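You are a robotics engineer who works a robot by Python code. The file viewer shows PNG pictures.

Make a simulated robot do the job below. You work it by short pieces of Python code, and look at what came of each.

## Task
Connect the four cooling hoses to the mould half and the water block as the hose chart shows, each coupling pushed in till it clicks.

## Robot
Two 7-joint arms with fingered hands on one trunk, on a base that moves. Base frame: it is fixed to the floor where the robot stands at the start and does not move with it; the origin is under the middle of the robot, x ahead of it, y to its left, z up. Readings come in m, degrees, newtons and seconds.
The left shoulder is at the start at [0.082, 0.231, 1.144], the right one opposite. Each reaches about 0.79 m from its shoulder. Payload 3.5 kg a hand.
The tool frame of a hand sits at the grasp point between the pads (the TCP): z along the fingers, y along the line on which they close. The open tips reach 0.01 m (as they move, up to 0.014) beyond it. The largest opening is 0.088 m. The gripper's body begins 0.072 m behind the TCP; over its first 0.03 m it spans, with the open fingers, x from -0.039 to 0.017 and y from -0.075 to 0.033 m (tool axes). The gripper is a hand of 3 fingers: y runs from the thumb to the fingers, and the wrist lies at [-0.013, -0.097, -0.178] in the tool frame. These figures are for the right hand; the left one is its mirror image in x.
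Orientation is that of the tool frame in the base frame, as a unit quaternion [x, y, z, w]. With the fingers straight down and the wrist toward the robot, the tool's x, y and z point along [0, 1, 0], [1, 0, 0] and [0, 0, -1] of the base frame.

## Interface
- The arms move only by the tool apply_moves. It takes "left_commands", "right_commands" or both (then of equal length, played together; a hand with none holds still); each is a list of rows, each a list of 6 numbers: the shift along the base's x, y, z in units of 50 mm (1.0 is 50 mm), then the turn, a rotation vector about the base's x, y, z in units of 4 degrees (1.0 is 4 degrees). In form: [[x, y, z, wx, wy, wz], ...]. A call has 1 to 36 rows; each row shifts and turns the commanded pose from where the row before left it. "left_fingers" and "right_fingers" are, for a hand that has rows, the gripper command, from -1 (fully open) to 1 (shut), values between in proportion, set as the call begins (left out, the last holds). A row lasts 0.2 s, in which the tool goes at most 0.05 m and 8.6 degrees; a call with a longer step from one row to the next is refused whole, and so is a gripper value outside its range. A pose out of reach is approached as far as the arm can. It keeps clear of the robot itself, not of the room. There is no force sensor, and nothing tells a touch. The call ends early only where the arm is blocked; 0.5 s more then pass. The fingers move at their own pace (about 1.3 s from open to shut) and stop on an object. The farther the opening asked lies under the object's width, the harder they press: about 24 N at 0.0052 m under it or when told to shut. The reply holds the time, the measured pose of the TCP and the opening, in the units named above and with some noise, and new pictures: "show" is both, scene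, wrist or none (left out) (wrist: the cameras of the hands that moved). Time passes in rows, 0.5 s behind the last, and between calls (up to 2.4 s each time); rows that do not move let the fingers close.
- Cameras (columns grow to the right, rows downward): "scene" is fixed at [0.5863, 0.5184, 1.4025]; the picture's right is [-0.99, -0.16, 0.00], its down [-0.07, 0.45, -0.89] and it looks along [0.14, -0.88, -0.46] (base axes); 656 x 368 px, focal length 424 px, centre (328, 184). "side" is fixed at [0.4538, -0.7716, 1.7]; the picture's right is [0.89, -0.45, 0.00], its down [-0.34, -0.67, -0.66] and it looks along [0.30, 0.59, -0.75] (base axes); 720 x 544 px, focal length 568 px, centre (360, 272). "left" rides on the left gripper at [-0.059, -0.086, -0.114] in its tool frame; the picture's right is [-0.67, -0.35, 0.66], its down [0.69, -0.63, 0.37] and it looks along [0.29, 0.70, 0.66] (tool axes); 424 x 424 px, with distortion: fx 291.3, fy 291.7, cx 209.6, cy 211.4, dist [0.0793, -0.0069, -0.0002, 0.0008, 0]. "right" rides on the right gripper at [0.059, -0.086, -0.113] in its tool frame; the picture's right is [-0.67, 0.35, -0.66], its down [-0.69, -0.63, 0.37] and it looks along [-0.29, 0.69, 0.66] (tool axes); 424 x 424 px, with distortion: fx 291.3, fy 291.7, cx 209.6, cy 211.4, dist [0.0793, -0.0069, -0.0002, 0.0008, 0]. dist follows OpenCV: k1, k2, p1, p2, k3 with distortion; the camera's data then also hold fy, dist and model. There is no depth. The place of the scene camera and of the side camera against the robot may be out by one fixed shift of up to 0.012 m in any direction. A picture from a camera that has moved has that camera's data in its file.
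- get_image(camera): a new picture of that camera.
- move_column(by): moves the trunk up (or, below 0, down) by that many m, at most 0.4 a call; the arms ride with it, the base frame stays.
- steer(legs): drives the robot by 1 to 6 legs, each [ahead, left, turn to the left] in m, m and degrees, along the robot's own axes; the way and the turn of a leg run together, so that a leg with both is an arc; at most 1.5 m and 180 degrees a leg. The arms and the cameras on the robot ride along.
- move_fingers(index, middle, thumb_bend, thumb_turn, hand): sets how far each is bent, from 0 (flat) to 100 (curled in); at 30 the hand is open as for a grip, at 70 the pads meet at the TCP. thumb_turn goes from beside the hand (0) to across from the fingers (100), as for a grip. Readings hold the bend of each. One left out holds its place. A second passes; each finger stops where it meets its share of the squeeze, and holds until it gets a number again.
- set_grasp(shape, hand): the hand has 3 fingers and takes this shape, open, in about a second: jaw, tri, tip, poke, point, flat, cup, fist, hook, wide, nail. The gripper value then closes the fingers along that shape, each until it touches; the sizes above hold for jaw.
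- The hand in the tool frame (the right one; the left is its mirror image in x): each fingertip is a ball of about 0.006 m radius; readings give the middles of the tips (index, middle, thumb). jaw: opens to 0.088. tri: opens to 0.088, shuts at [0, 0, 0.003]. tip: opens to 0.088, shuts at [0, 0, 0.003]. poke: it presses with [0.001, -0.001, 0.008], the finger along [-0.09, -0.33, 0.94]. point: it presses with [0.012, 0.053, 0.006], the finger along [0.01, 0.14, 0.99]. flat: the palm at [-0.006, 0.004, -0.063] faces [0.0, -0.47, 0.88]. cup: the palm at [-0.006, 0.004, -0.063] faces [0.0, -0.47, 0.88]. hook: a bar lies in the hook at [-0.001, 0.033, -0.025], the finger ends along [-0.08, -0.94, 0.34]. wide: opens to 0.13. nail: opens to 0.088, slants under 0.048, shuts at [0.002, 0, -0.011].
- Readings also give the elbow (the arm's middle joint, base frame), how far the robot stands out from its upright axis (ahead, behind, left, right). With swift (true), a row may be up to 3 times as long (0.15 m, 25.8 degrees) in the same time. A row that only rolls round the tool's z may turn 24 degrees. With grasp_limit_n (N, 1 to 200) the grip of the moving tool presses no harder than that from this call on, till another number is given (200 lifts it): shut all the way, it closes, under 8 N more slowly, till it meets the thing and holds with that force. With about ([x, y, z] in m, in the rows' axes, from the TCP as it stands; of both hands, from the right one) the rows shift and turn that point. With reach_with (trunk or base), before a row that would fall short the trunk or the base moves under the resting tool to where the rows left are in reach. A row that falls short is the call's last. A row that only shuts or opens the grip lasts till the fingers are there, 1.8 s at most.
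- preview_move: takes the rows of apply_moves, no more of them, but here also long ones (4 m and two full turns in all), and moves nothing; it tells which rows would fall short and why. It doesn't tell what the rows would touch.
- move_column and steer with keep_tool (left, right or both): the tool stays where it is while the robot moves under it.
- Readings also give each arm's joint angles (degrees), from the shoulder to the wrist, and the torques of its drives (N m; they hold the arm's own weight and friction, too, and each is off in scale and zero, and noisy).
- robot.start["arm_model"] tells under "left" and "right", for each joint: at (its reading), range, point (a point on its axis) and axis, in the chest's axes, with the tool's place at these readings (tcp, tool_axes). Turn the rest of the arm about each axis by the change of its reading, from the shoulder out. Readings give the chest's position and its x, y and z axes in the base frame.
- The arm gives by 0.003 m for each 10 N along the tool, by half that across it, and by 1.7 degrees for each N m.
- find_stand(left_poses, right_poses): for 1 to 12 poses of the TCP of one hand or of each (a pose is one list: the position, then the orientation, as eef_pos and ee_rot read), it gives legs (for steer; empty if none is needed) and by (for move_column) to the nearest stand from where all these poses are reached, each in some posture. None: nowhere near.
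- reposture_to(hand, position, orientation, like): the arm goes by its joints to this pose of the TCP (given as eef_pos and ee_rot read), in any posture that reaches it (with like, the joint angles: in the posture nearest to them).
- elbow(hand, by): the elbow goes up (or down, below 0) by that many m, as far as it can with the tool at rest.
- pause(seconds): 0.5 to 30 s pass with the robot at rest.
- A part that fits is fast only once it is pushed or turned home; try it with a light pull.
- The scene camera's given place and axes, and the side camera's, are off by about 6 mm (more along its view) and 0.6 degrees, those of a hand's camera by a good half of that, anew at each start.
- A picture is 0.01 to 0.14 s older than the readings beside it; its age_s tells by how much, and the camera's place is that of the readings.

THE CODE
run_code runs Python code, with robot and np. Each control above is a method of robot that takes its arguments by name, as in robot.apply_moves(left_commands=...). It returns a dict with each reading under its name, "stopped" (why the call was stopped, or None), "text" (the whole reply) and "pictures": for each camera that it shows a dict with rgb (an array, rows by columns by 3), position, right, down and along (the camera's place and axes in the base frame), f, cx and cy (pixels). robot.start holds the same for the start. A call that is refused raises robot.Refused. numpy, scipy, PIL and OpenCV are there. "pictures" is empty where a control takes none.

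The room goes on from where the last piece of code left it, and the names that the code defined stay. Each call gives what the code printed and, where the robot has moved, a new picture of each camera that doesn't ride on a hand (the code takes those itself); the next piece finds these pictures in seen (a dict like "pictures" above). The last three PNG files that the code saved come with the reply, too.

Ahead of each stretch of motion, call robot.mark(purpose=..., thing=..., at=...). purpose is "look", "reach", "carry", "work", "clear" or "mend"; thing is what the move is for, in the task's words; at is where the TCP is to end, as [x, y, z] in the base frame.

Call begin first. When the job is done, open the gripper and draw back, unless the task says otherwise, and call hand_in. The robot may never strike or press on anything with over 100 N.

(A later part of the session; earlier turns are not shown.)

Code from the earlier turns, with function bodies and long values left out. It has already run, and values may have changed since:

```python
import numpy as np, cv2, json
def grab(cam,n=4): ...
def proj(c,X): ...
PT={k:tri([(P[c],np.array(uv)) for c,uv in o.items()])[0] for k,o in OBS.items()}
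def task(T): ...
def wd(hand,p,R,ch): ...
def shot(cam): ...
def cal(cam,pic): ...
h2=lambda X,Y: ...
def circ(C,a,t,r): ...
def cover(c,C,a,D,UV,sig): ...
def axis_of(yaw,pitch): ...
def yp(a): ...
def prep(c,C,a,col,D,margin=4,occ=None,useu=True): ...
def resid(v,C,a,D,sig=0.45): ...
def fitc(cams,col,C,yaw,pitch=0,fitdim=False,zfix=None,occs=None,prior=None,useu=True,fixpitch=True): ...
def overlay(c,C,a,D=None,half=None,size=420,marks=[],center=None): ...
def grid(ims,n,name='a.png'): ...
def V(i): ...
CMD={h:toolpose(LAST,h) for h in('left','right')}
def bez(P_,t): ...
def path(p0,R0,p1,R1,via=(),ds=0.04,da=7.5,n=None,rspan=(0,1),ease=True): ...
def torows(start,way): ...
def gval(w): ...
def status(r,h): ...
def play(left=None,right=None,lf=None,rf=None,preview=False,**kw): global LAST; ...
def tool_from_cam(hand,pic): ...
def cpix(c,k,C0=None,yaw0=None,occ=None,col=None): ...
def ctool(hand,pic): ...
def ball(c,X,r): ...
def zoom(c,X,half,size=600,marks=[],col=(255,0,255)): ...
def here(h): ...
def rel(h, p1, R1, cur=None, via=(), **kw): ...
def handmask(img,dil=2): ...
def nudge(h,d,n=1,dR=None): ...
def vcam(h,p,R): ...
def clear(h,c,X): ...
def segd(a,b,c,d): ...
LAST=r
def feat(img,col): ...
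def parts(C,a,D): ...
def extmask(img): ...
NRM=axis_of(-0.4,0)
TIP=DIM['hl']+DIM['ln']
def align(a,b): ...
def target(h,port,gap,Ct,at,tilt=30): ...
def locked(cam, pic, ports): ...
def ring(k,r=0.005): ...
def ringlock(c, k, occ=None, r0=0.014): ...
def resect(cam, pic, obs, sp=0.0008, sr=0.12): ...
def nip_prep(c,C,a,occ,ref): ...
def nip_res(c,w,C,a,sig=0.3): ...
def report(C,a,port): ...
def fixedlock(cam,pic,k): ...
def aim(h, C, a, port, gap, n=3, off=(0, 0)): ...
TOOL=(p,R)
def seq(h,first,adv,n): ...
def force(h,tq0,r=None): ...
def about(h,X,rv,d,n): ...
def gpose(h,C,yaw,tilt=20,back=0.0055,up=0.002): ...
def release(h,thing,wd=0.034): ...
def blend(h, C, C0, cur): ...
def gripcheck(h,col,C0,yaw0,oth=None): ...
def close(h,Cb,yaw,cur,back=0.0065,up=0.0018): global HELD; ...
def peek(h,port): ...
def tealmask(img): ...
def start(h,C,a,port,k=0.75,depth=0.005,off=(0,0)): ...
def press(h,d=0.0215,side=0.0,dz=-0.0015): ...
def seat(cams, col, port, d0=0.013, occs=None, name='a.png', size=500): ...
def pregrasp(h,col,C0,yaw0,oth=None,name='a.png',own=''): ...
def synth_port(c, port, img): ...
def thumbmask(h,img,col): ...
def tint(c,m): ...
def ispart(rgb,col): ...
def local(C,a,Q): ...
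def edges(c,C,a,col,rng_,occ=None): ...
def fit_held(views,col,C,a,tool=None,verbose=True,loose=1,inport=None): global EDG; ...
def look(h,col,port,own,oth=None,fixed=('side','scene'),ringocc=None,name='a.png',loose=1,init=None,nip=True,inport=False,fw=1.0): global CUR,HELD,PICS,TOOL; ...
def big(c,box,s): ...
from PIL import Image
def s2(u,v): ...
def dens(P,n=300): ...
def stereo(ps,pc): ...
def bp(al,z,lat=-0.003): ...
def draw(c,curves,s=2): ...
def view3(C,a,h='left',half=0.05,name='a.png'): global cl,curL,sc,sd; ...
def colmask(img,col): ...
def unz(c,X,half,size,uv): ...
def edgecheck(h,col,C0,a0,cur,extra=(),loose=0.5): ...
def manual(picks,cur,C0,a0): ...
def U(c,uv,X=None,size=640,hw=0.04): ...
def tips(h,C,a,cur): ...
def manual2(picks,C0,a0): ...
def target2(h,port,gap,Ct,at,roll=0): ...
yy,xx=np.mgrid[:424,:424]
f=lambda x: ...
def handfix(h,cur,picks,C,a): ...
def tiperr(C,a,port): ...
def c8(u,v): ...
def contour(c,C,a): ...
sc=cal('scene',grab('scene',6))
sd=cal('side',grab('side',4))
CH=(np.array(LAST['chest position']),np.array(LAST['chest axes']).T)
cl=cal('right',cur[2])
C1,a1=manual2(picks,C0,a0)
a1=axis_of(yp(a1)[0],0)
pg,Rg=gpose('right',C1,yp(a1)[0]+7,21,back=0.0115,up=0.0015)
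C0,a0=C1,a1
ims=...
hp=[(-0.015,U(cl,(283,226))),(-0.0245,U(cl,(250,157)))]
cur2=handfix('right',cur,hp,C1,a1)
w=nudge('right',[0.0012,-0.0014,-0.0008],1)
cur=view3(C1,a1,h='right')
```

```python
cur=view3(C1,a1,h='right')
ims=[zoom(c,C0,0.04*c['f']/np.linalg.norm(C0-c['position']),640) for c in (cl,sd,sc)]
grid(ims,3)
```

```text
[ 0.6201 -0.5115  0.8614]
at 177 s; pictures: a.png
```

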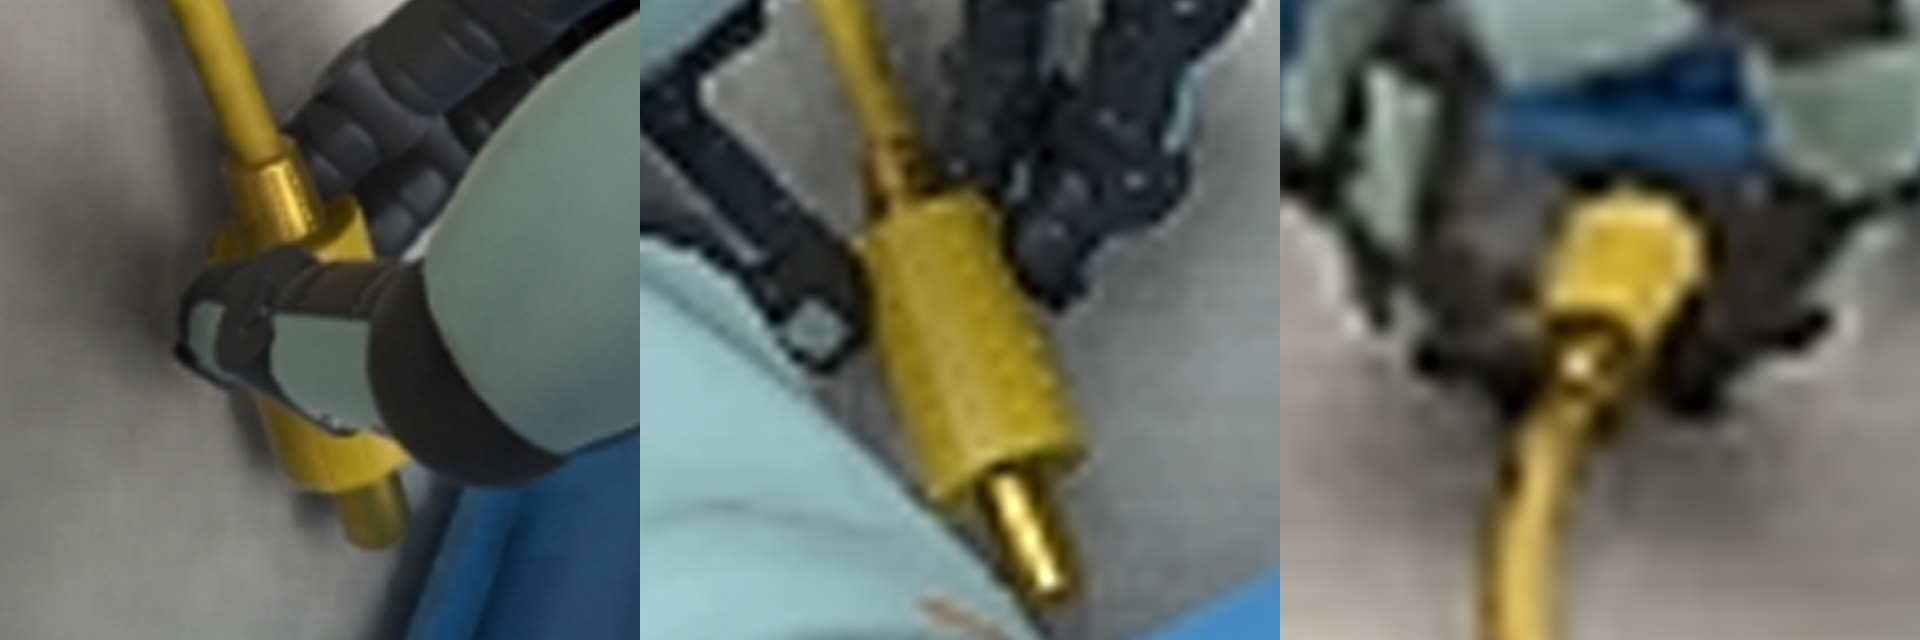

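```python
picks=[(sd,-0.015,U(sd,(279,220)),1),(sd,0.015,U(sd,(371,472)),1),(sd,0.0298,U(sd,(412,598)),1),(sc,-0.015,U(sc,(312,362)),0.6),(sc,0.015,U(sc,(348,262)),0.4),
       (cl,-0.015,U(cl,(285,228)),0.5),(cl,-0.0245,U(cl,(257,155)),0.5),(cl,0.027,U(cl,(376,517)),0.5)]
C2,a2=manual2(picks,C1,a1)
p,R=cur[:2]; Ct=R.T@(C2-p); at=R.T@a2; print((Ct*1e3).round(1),at.round(3)); tips('right',C2,a2,cur)
grid([overlay(c,C2,a2,size=640,half=0.04*c['f']/np.linalg.norm(C0-c['position']),center=C0) for c in (cl,sd,sc)],3)
```

```text
[ 6.195e+02 -5.261e+02  8.594e+02 -9.820e+01 -2.000e-01] [ 0.1 -0.2 -0.2 -0.3  0.1 -0.1 -0.3  0.3  0.   0.1 -0.3  0.1  0.3  0.4
  0.1 -0.1 -0.1 -0.3 -0.3 -0.9 -0. ]
[-12.7  -2.4   7.1] [-0.898 -0.262  0.352]
  tcp s -14.5 right 1.4 u 2.0
  index s -19.2 right -7.8 u -1.3
  middle s -6.8 right -13.3 u 3.8
  thumb s -11.4 right 11.8 u -0.0
at 177 s; pictures: a.png
```

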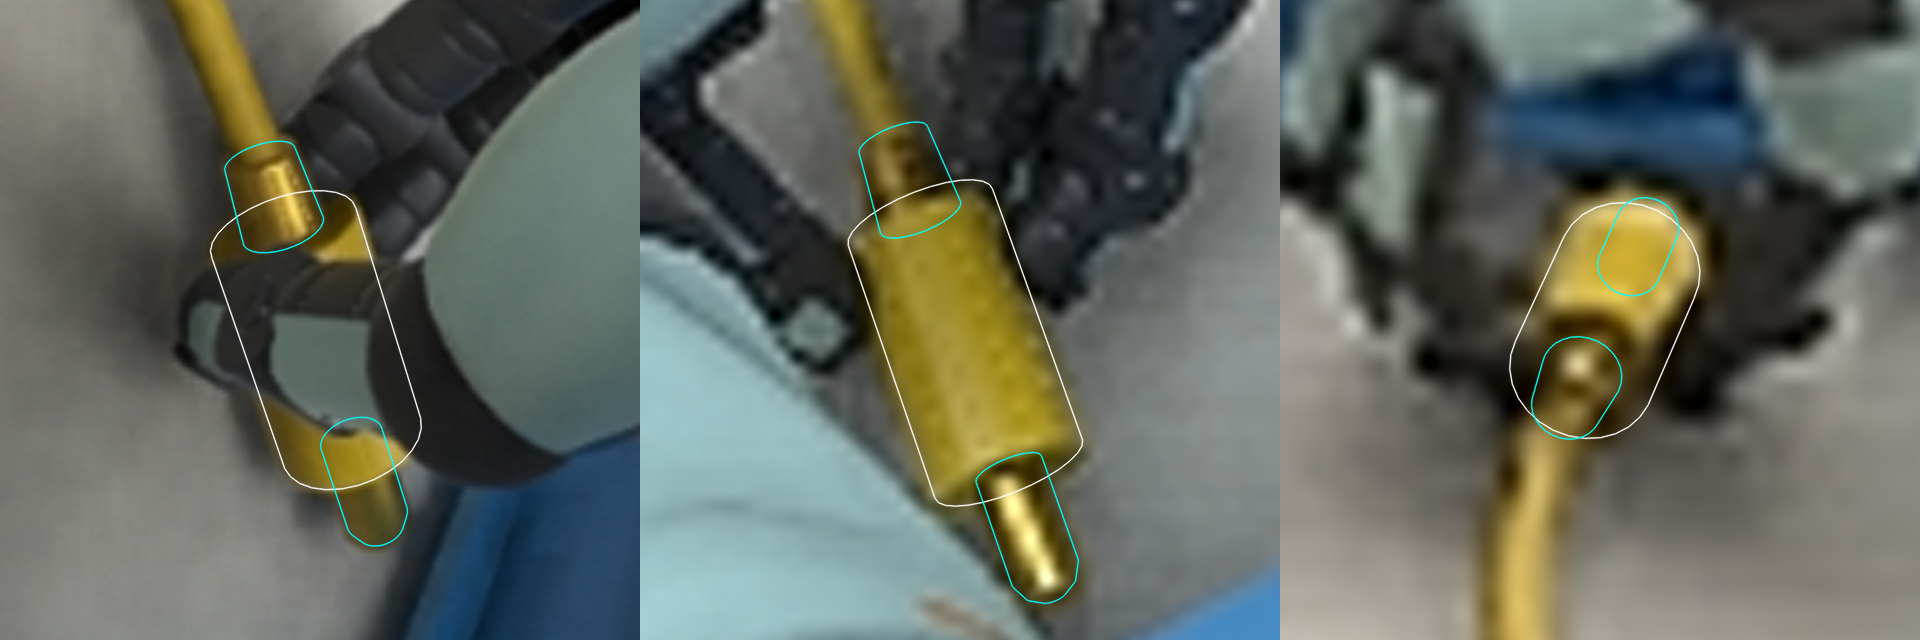

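```python
Ct=np.array([-12.7,-2.3,8.3])*1e-3; at=np.array([-0.885,-0.225,0.41]); at/=np.linalg.norm(at); HELD=dict(Ct=Ct,at=at)
pt,Rt=target2('right','6',0.011,Ct,at,0)
pc,Rc=CMD['right']
w=path(pc,Rc,pt,Rt,via=[pc+[0.005,0.012,0.06],pt+[-0.07,0.0,0.005]],ds=0.022,da=6.5,rspan=(0.06,0.92))
print(len(w),[round(float(wd('right',p,R,CH)),3) for p,R in w]); print(np.array([np.r_[p,p+R@(Ct+TIP*at)] for p,R in w]).round(3))
play(right=w+[(pt+NRM*0.036,Rt)],preview=True);
```

```text
23 [0.288, 0.288, 0.286, 0.285, 0.285, 0.288, 0.293, 0.301, 0.311, 0.323, 0.338, 0.354, 0.371, 0.39, 0.41, 0.429, 0.448, 0.467, 0.484, 0.5, 0.507, 0.513, 0.517]
[[ 0.621 -0.513  0.864  0.617 -0.557  0.859]
 [ 0.622 -0.511  0.87   0.619 -0.556  0.865]
 [ 0.625 -0.51   0.876  0.623 -0.554  0.871]
 [ 0.629 -0.508  0.883  0.631 -0.552  0.878]
 [ 0.635 -0.505  0.89   0.64  -0.55   0.885]
 [ 0.643 -0.503  0.896  0.652 -0.547  0.891]
 [ 0.652 -0.501  0.901  0.665 -0.543  0.896]
 [ 0.662 -0.498  0.905  0.68  -0.539  0.901]
 [ 0.673 -0.496  0.909  0.695 -0.535  0.904]
 [ 0.684 -0.494  0.912  0.71  -0.53   0.908]
 [ 0.696 -0.491  0.914  0.726 -0.525  0.91 ]
 [ 0.708 -0.49   0.916  0.742 -0.52   0.912]
 [ 0.72  -0.488  0.917  0.757 -0.514  0.914]
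 [ 0.732 -0.486  0.918  0.771 -0.508  0.915]
 [ 0.744 -0.485  0.919  0.785 -0.503  0.916]
 [ 0.755 -0.483  0.919  0.798 -0.498  0.916]
 [ 0.766 -0.482  0.919  0.81  -0.492  0.917]
 [ 0.776 -0.482  0.919  0.821 -0.488  0.917]
 [ 0.785 -0.481  0.919  0.83  -0.484  0.917]
 [ 0.793 -0.481  0.919  0.838 -0.48   0.916]
 [ 0.8   -0.48   0.918  0.845 -0.48   0.916]
 [ 0.806 -0.48   0.918  0.851 -0.479  0.916]
 [ 0.811 -0.48   0.918  0.856 -0.479  0.915]]
every row is in reach
right fingertips at the last pose, as now bent (base frame): [[0.844, -0.47, 0.915], [0.855, -0.466, 0.92], [0.85, -0.491, 0.916]]
at 177 s; pictures: scene, side
```

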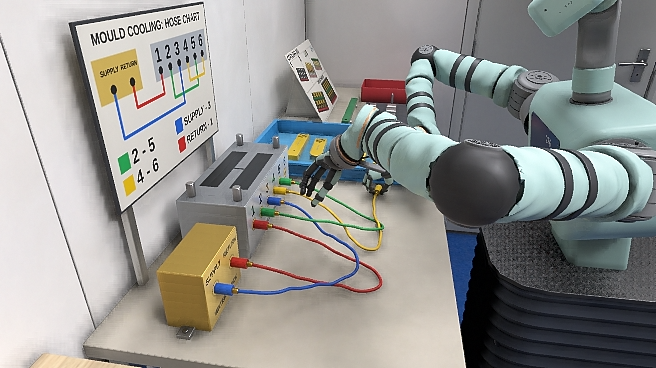

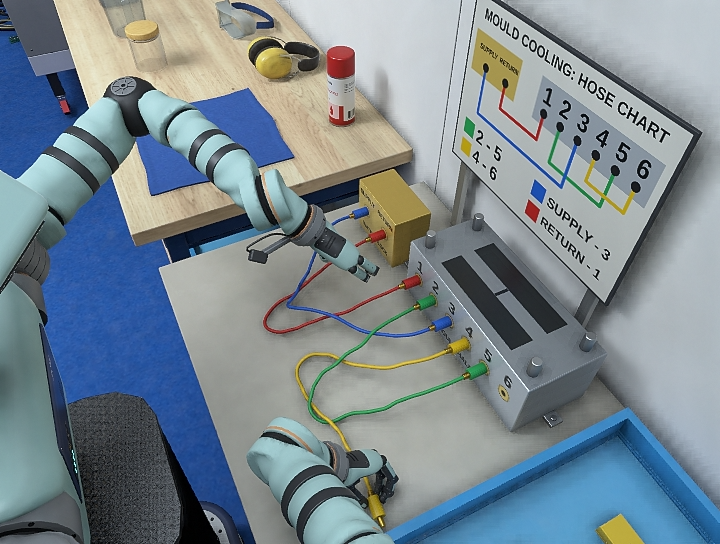

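```python
robot.mark(purpose='carry',thing='second coupling of the yellow hose to port 6',at=[float(v) for v in pt])
play(right=w)
TQ0=np.array(LAST['right_joint torques'])
NONIP=False
peek('right','6')
```

```text
right t 181.8 pos [ 0.8118 -0.4814  0.9174] err mm [ 0.9 -1.1 -0.2] deg [ 0.1  -0.03 -0.22] w 0.0044 stop None
   q [86.0, 56.4, -76.8, 72.0, 144.1, -59.2, -77.0] tq [16.59, 5.03, 5.4, 0.23, 0.24, 0.27, -0.09] elbow [0.5108, -0.7214, 1.1286] tips [[0.0084, 0.0092, 0.0049], [-0.0091, 0.0107, 0.0041], [0.0005, -0.0121, 0.0033]]
at 182 s; pictures: scene, side, b.png, a.png
```

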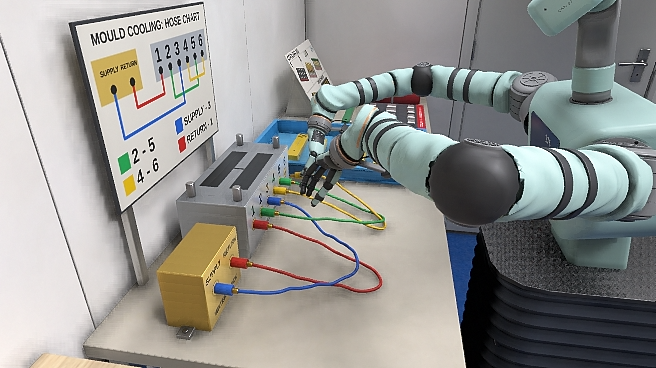

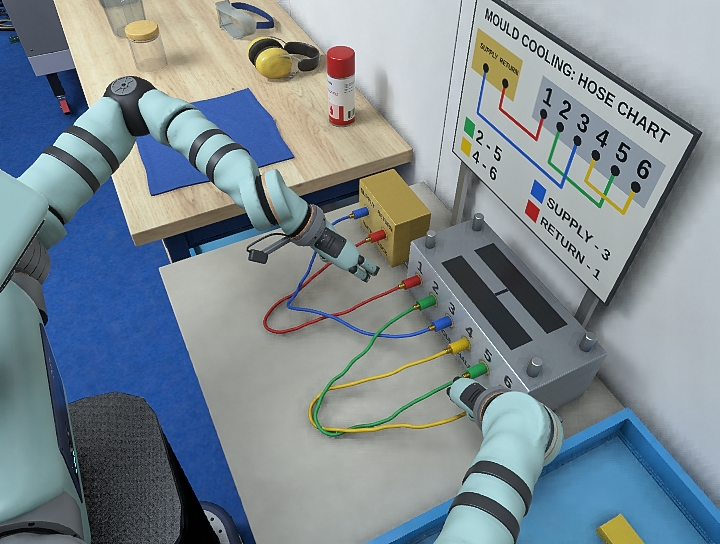

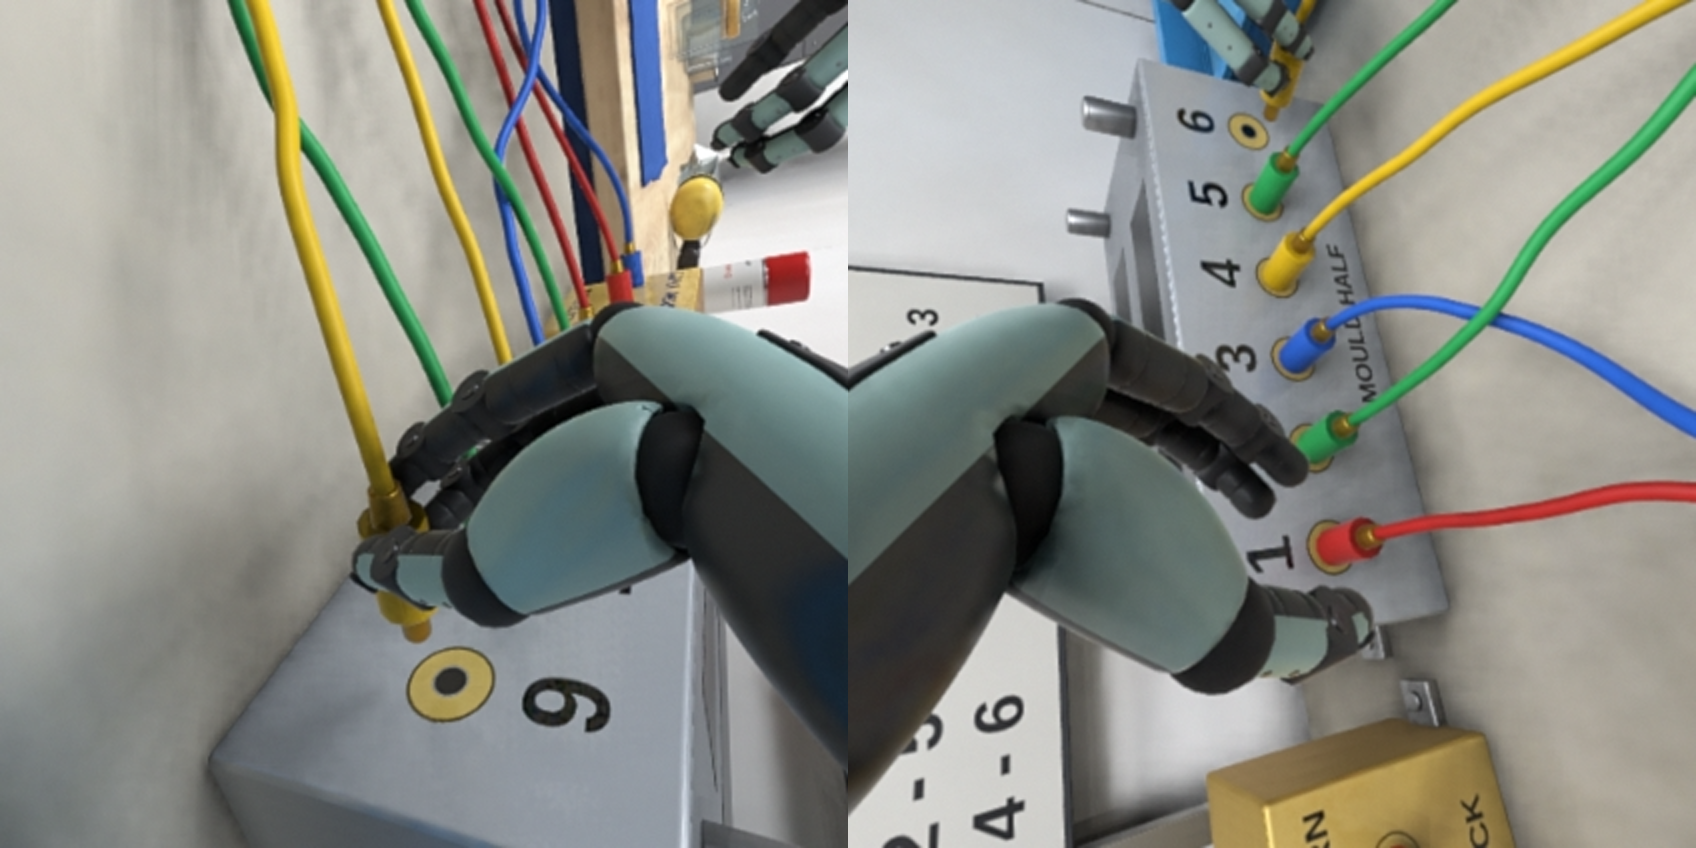

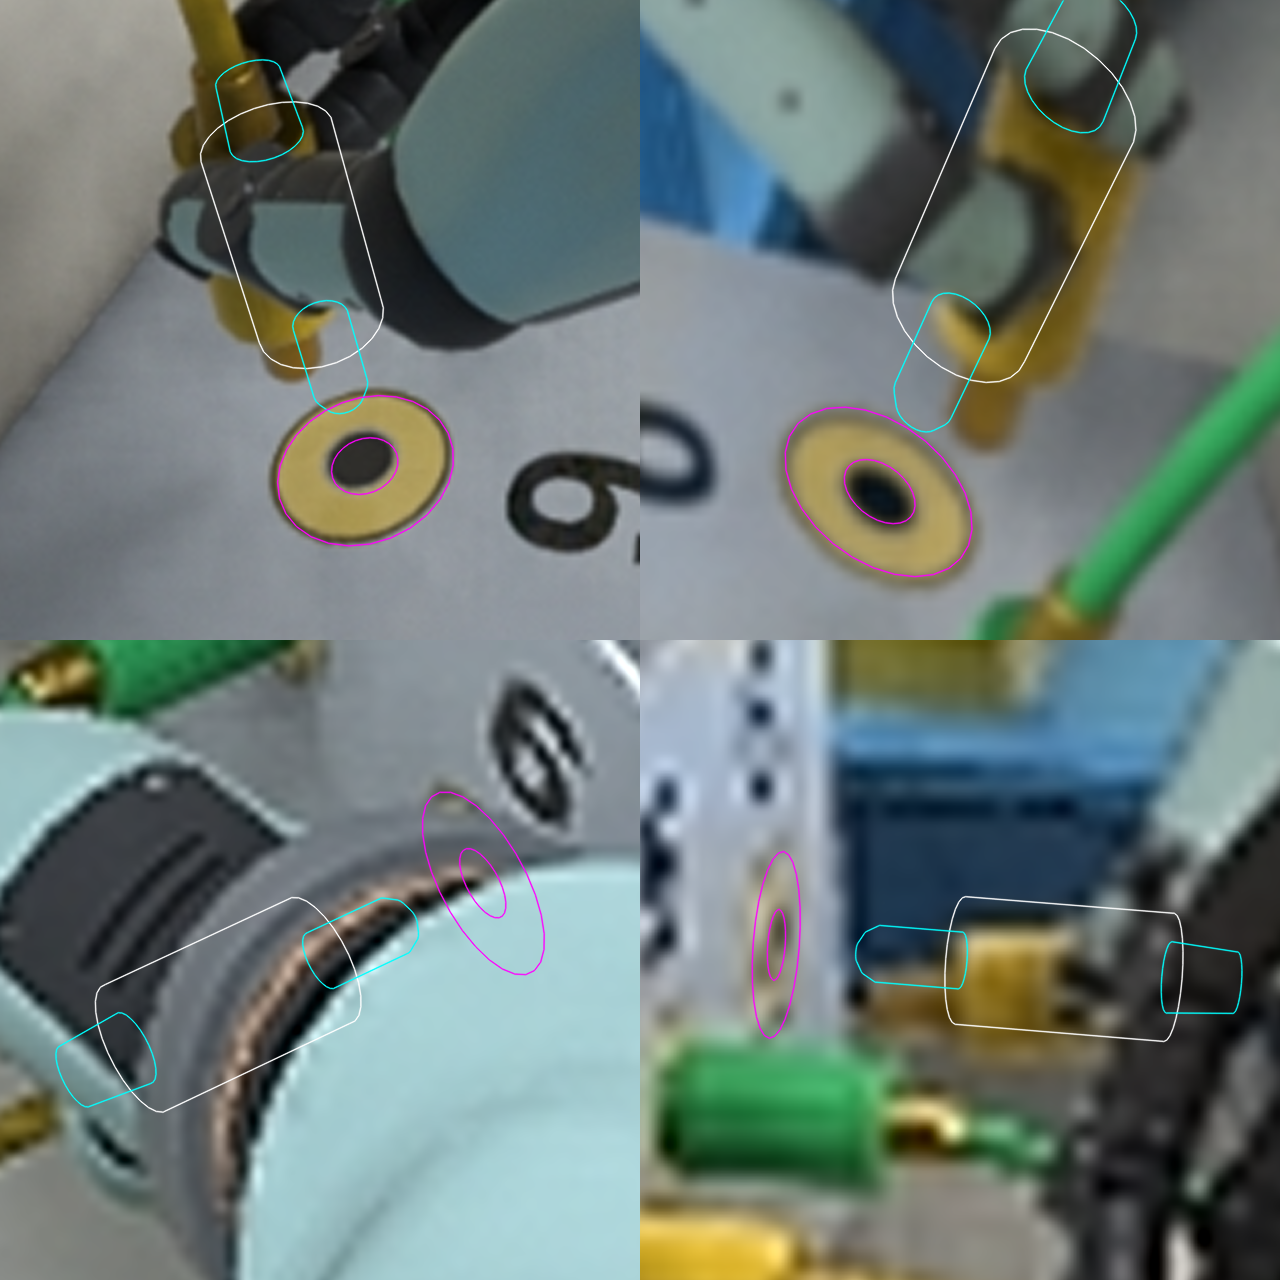

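```python
p,R,pic=here('right'); Ce,ae=p+R@HELD['Ct'],R@HELD['at']; Xc=Ce+0.015*ae
Ci=Ce+[-0.001,0,-0.005]; ai=axis_of(0,-8)
C,a=look('right','yellow','6','6','6',fixed=('scene',),init=(Ci,ai),loose=3)
print(tiperr(C,a,'6'))
```

```text
right resect [-0.03 -0.29  0.13] [ 0.02 -0.   -0.  ] res px [-0.   -0.01]
left port shifts [[0.1, 0.69]]
shifts px [ 0.1  -0.01  0.11  1.09 -0.04  0.24] sd [0.31 0.33 0.25 0.3  0.21] edges [116, 70]
nipple tip from port 6: ahead -14.2 left 1.3 up -6.9 mm; yaw 4.6 pitch -7.0
in tool [-7.7 -2.2 10.4] was [-12.7  -2.3   8.3] axis [-0.839 -0.147  0.524] was [-0.884 -0.225  0.41 ]
(array([ 9.25711129e-06,  1.32596198e-03, -6.88327013e-03]), np.float64(-0.01422997255342065))
at 182 s; pictures: a.png
```

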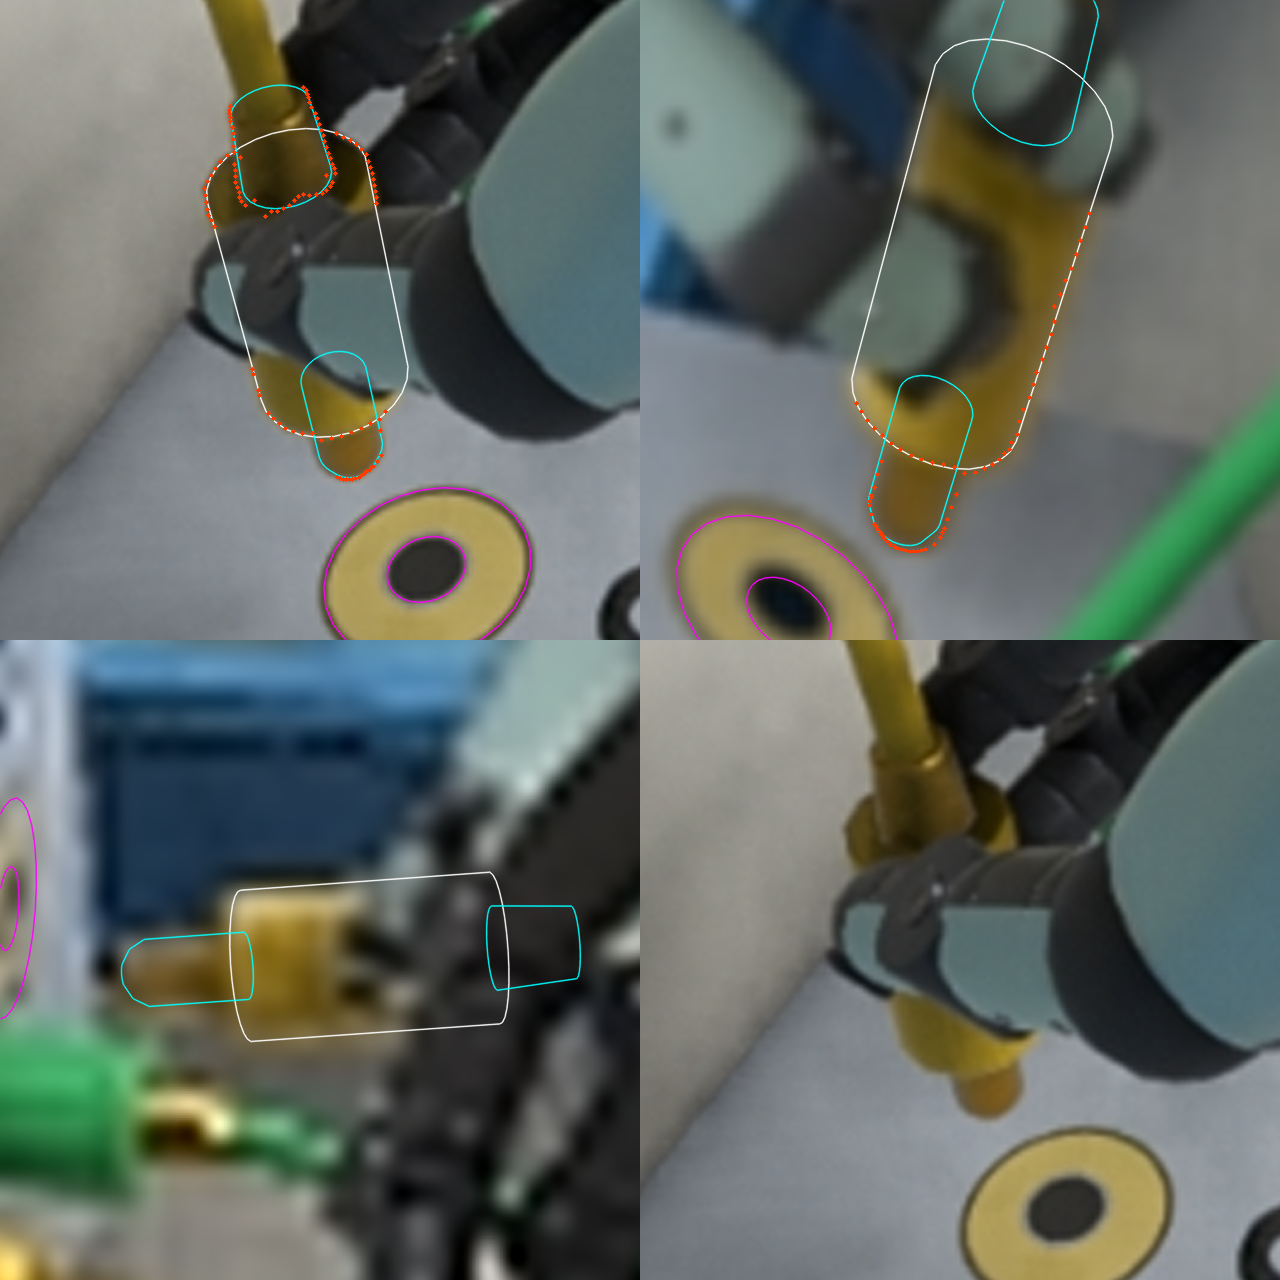

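```python
tips('right',C,a,TOOL)
sd=cal('side',grab('side',3)); Image.fromarray(big(sd,(280,280,560,470),5)).save('a.png')
print(LAST['right_width'], [k for k in LAST if k.startswith('right')]); print({k:LAST[k] for k in LAST if k.startswith('right')})
```

```text
tcp s -12.2 right -0.5 u 4.7
  index s -18.0 right -8.8 u -4.0
  middle s -4.0 right -12.5 u 6.0
  thumb s -9.1 right 11.3 u 1.8
0.0044 ['right_eef_pos', 'right_ee_rot', 'right_width', 'right_shape', 'right_bend', 'right_fingertips', 'right_joint angles', 'right_joint torques', 'right_elbow', "right joints allow a turn about the tool's z of"]
{'right_eef_pos': [0.8118, -0.4814, 0.9174], 'right_ee_rot': [-0.104, 0.971, 0.029, 0.215], 'right_width': 0.0044, 'right_shape': 'jaw', 'right_bend': [66.0, 66.0, 67.0, 100.0], 'right_fingertips': [[0.0084, 0.0092, 0.0049], [-0.0091, 0.0107, 0.0041], [0.0005, -0.0121, 0.0033]], 'right_joint angles': [86.0, 56.4, -76.8, 72.0, 144.1, -59.2, -77.0], 'right_joint torques': [16.59, 5.03, 5.4, 0.23, 0.24, 0.27, -0.09], 'right_elbow': [0.5108, -0.7214, 1.1286], "right joints allow a turn about the tool's z of": [40.0, -180.0]}
at 182 s; pictures: a.png
```

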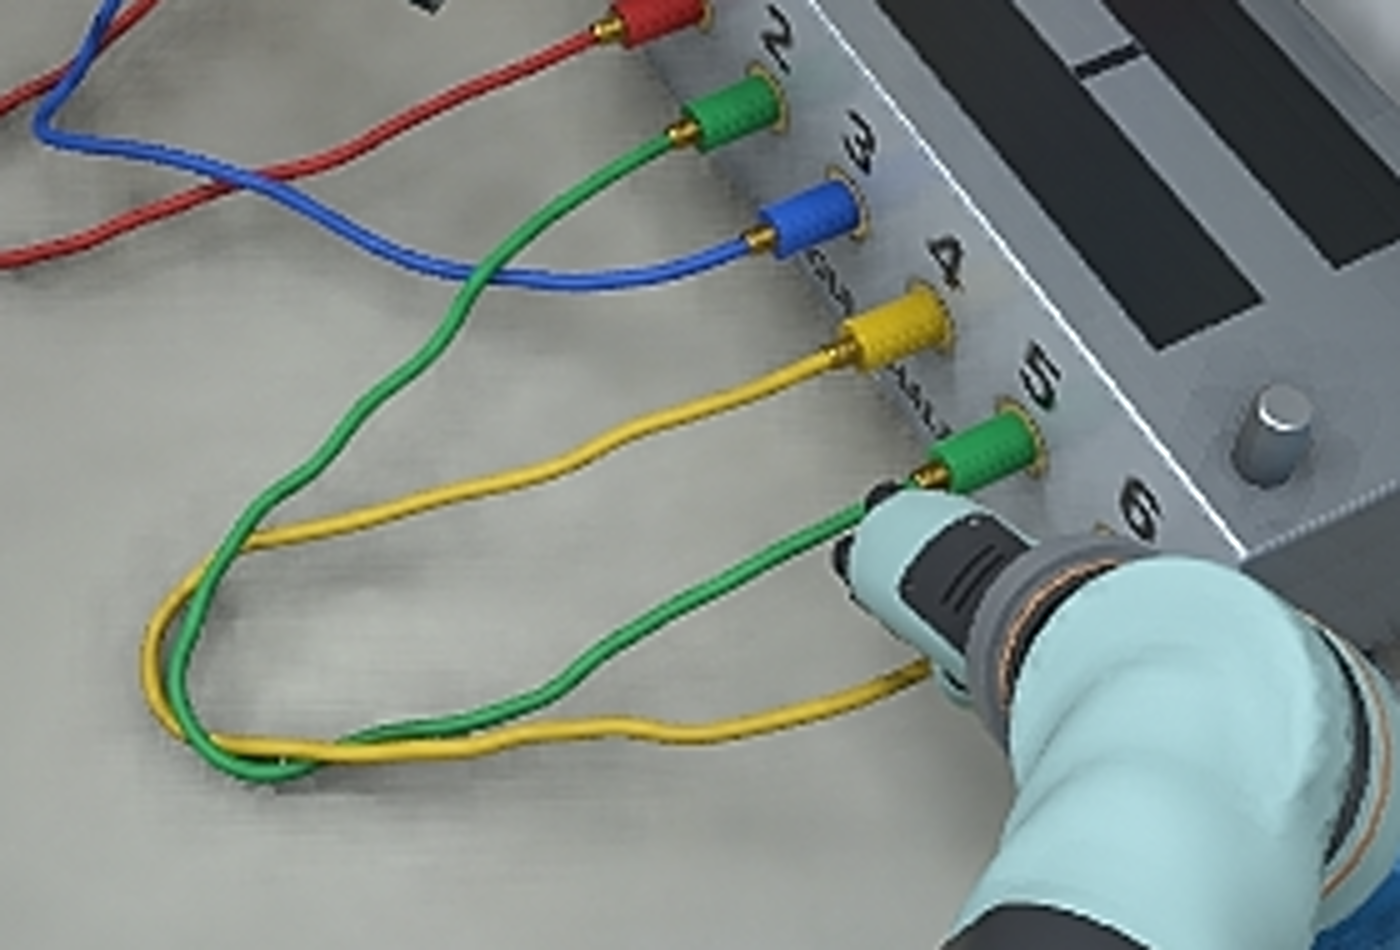

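```python
robot.mark(purpose='carry',thing='second coupling of the yellow hose to port 6',at=[float(v) for v in aim('right',C,a,'6',0.003,n=2)[-1][0]])
play(right=aim('right',C,a,'6',0.003,n=2))
TQ0=np.array(LAST['right_joint torques'])
p,R,pic=here('right'); c=cal('right',pic); print(proj(c,PT['6']), proj(c,p+R@(HELD['Ct']+TIP*HELD['at'])))
cL=cal('left',grab('left',3)); Ce,ae=p+R@HELD['Ct'],R@HELD['at']; scn=cal('scene',grab('scene',4))
grid([overlay(x,Ce,ae,size=640,marks=[ring('6'),ring('6',0.01317)],center=Ce+0.015*ae,half=0.035*x['f']/np.linalg.norm(Ce-x['position'])) for x in (c,cL,scn)],3)
```

```text
right t 183.0 pos [ 0.8208 -0.4789  0.9193] err mm [-0.3 -0.5 -0.1] deg [ 0.03 -0.07 -0.05] w 0.0044 stop None
   q [85.5, 58.8, -78.0, 78.6, 133.6, -46.2, -75.4] tq [16.67, 5.17, 5.46, 0.02, 0.29, 0.16, -0.05] elbow [0.5031, -0.7334, 1.1279] tips [[0.0084, 0.0092, 0.0049], [-0.0091, 0.0107, 0.0041], [0.0005, -0.0121, 0.0033]]
[[212.52552819 322.1025509 ]] [[209.06124515 317.13916786]]
at 183 s; pictures: scene, side, a.png
```

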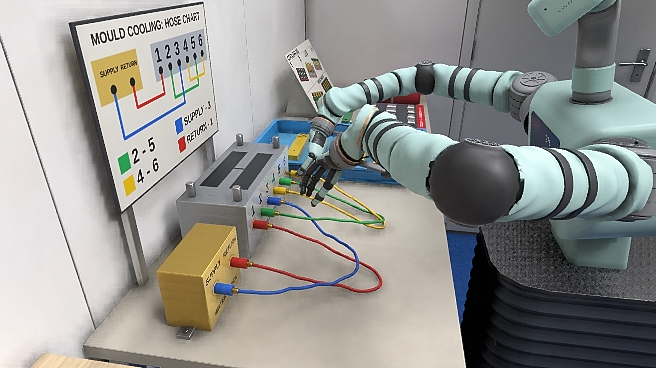

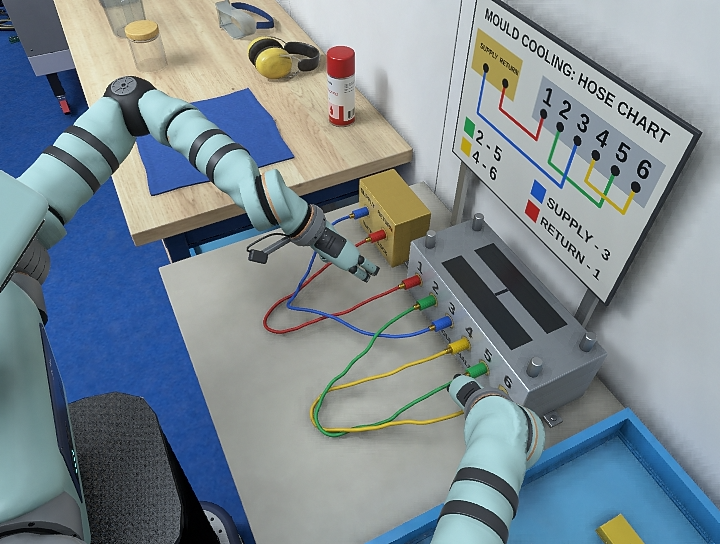

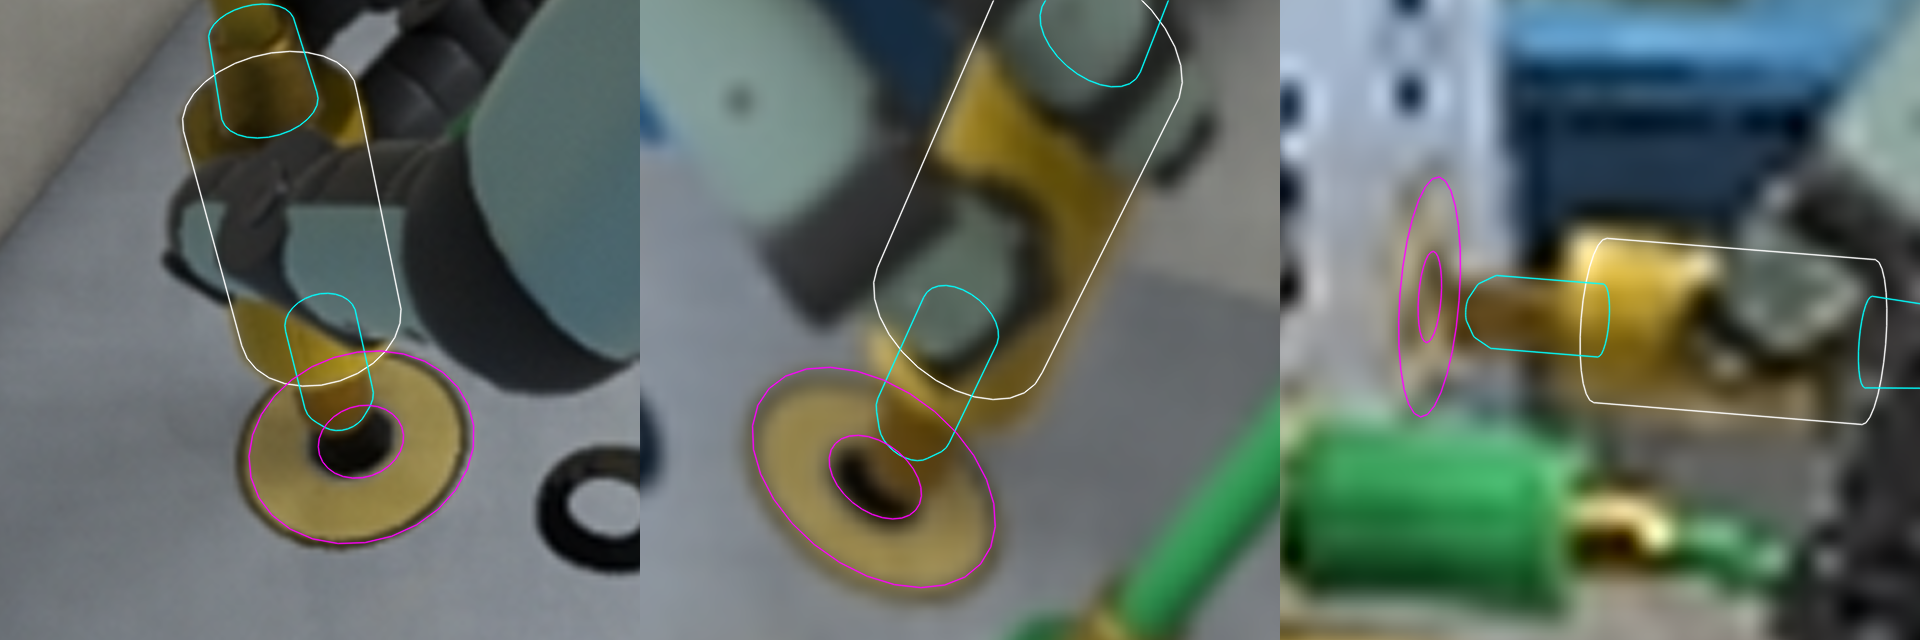

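```python
_locked=locked
def locked(cam,pic,ports):
    c=cal(cam,pic); u=proj(c,PT['6'])[0]
    tipu=proj(c,PT['6']-0.02*NRM)[0]; d=(tipu-u)/np.linalg.norm(tipu-u)
    occ=((xx-u[0])*d[0]+(yy-u[1])*d[1])>2.0
    s=ringlock(c,'6',occ,0.01317)-u; print('left ring shift',s.round(2)); return dict(c,cx=c['cx']+s[0],cy=c['cy']+s[1])
C,a=look('right','yellow','6','','6',fixed=('scene',),ringocc=(yy<317))
print(tiperr(C,a,'6'))
```

```text
ring 6 41 [-0.34 -1.19 13.17]
right resect [ 0.98 -0.01  0.  ] [ 0.    0.06 -0.02] res px [ 0.03 -0.  ]
ring 6 40 [ 1.18  0.3  13.14]
left ring shift [-0.07  0.73]
shifts px [-0.04 -0.07 -0.08  0.73 -0.27  0.42] sd [0.41 0.35 0.25 0.29 0.22] edges [131, 65]
nipple tip from port 6: ahead -3.1 left 0.2 up -1.3 mm; yaw -0.4 pitch -0.7
in tool [-9.1 -1.6 10.5] was [-7.7 -2.2 10.4] axis [-0.831 -0.149  0.536] was [-0.839 -0.147  0.524]
(array([ 1.66824080e-06,  2.38954010e-04, -1.28169195e-03]), np.float64(-0.003084227486808052))
at 184 s; pictures: a.png
```

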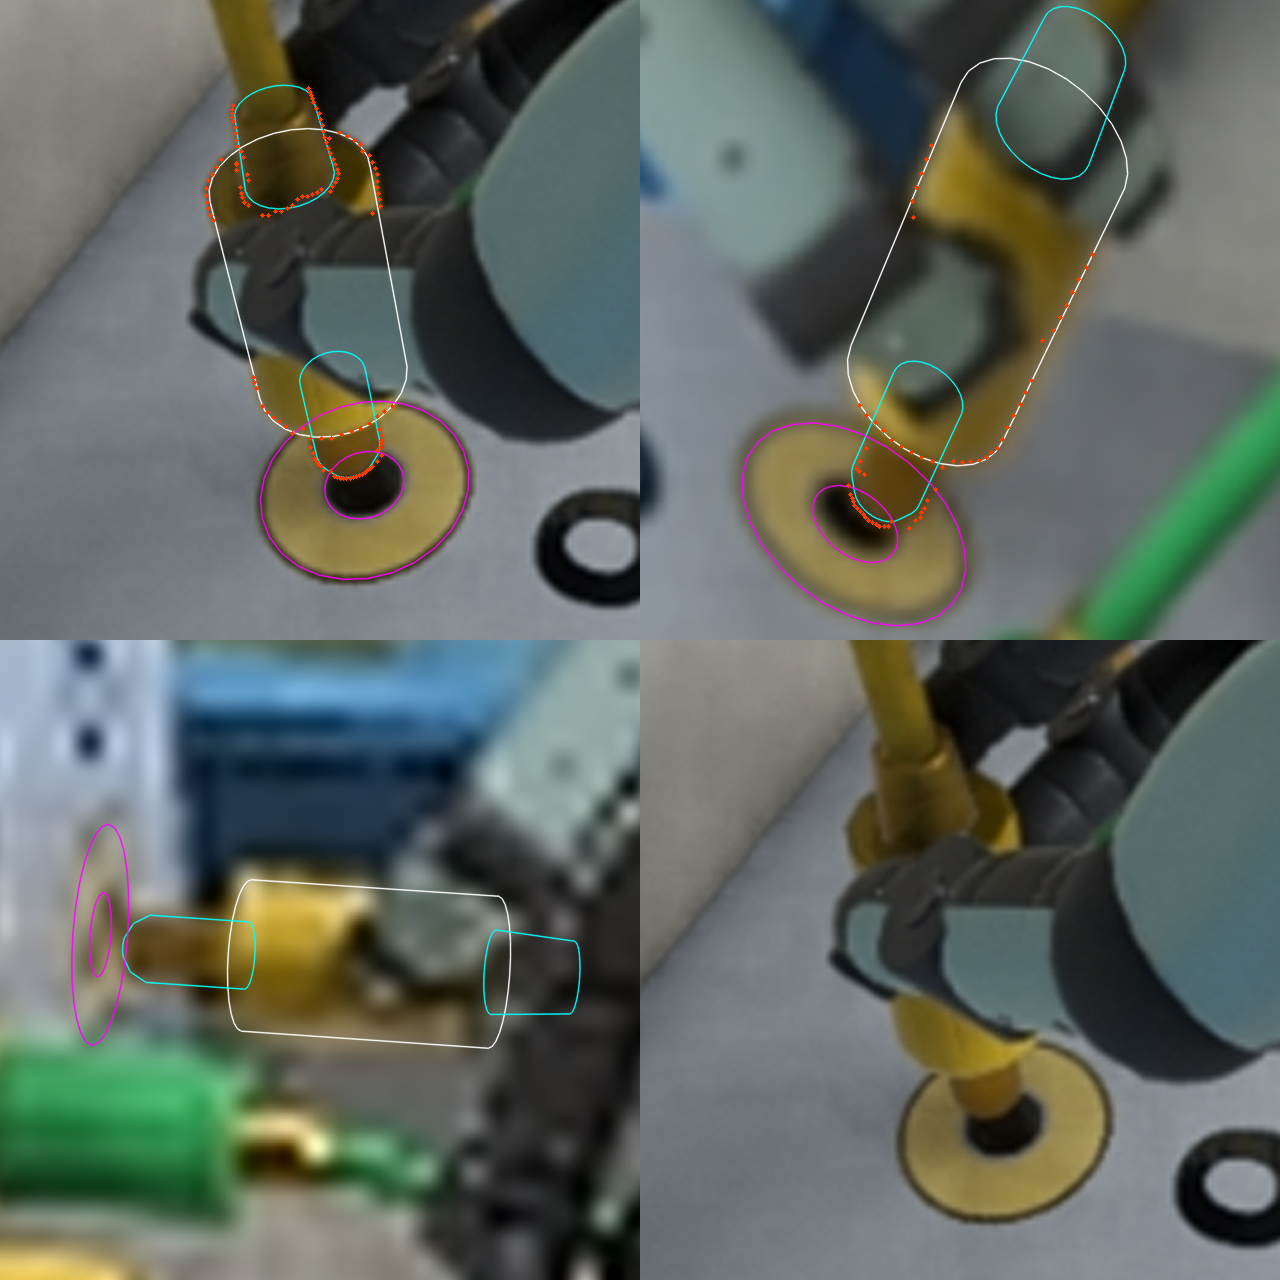

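```python
robot.mark(purpose='work',thing='push the yellow hose coupling into port 6',at=[float(v) for v in CMD['right'][0]+NRM*0.018])
w=nudge('right',[0,-0.0002,0.0015],1)
play(right=seq('right',w,0.009,3)); force('right',TQ0)
C,a=look('right','yellow','6','',None,fixed=('scene',),ringocc=(yy<317),inport=False)
print(tiperr(C,a,'6'))
```

```text
right t 185.3 pos [ 0.8289 -0.4785  0.9216] err mm [-1.2  0.1  0.7] deg [ 0.05  0.05 -0.16] w 0.0046 stop None
   q [85.6, 57.3, -77.2, 75.6, 134.6, -47.8, -76.2] tq [16.83, 4.6, 5.84, -0.88, 0.03, 0.57, -0.15] elbow [0.5105, -0.7242, 1.1263] tips [[0.0084, 0.0092, 0.0049], [-0.0091, 0.0107, 0.0041], [0.0015, -0.0124, 0.0034]]
force by hand [ 4.2  1.1 -1.2] res [ 0.11  0.34 -0.16  0.13  0.01  0.03 -0.01]
ring 6 31 [ 1.000e-02 -8.900e-01  1.313e+01]
right resect [ 0.64  0.14 -0.04] [-0.01  0.04 -0.01] res px [0.02 0.01]
shifts px [0.13 0.16 0.43 0.73] sd [0.47 0.4  0.33 0.35 0.24] edges [136]
nipple tip from port 6: ahead 2.5 left -0.7 up 0.6 mm; yaw 0.1 pitch -2.2
in tool [-6.5 -4.1  7.8] was [-9.1 -1.6 10.5] axis [-0.818 -0.139  0.558] was [-0.831 -0.149  0.536]
(array([-5.14540468e-06, -7.37012957e-04,  5.73879096e-04]), np.float64(0.0025483746048678996))
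at 185 s; pictures: scene, side, a.png
```

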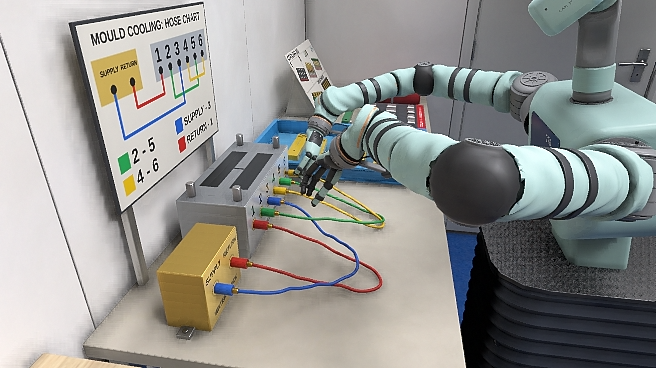

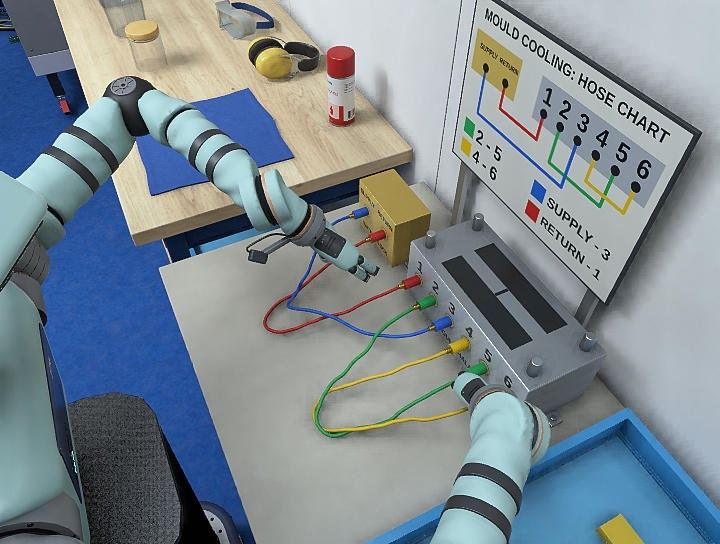

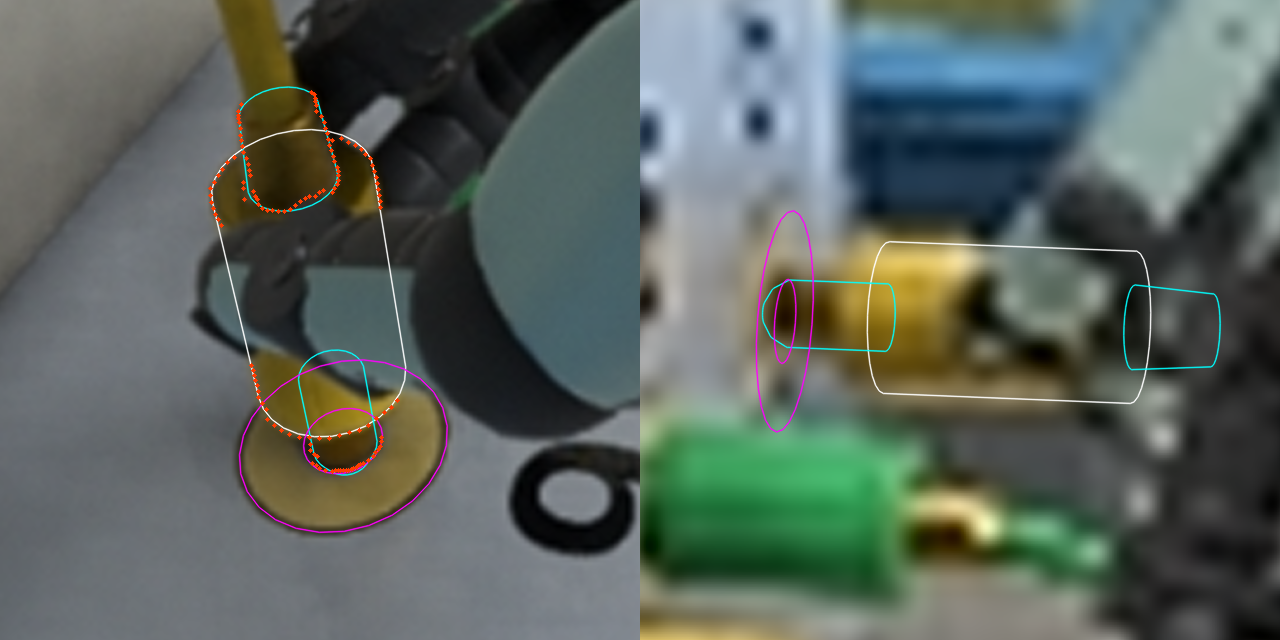

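```python
NONIP=True
HELD=dict(Ct=np.array([-8.8,-1.8,10.4])*1e-3,at=np.array([-0.831,-0.149,0.536]))
C,a=look('right','yellow','6','',None,fixed=('scene',),ringocc=(yy<317),nip=False,inport=True)
print(tiperr(C,a,'6')); tips('right',C,a,TOOL)
```

```text
ring 6 31 [ 0.02 -0.88 13.13]
right resect [ 0.64  0.14 -0.04] [-0.01  0.04 -0.01] res px [0.02 0.01]
shifts px [0.08 0.15 0.12 0.01] sd [0.41 0.35 0.27 0.49 0.34] edges [108]
nipple tip from port 6: ahead 3.5 left -0.8 up 0.6 mm; yaw -1.4 pitch -1.2
in tool [-7.2 -3.6  8.7] was [-8.8 -1.8 10.4] axis [-0.824 -0.165  0.541] was [-0.831 -0.149  0.536]
(array([-5.69023984e-06, -8.15053577e-04,  6.42023372e-04]), np.float64(0.0034902320206731357))
  tcp s -11.2 right -1.8 u 3.3
  index s -17.0 right -10.0 u -5.6
  middle s -3.3 right -14.0 u 4.7
  thumb s -8.6 right 10.4 u -0.1
at 185 s; pictures: a.png
```

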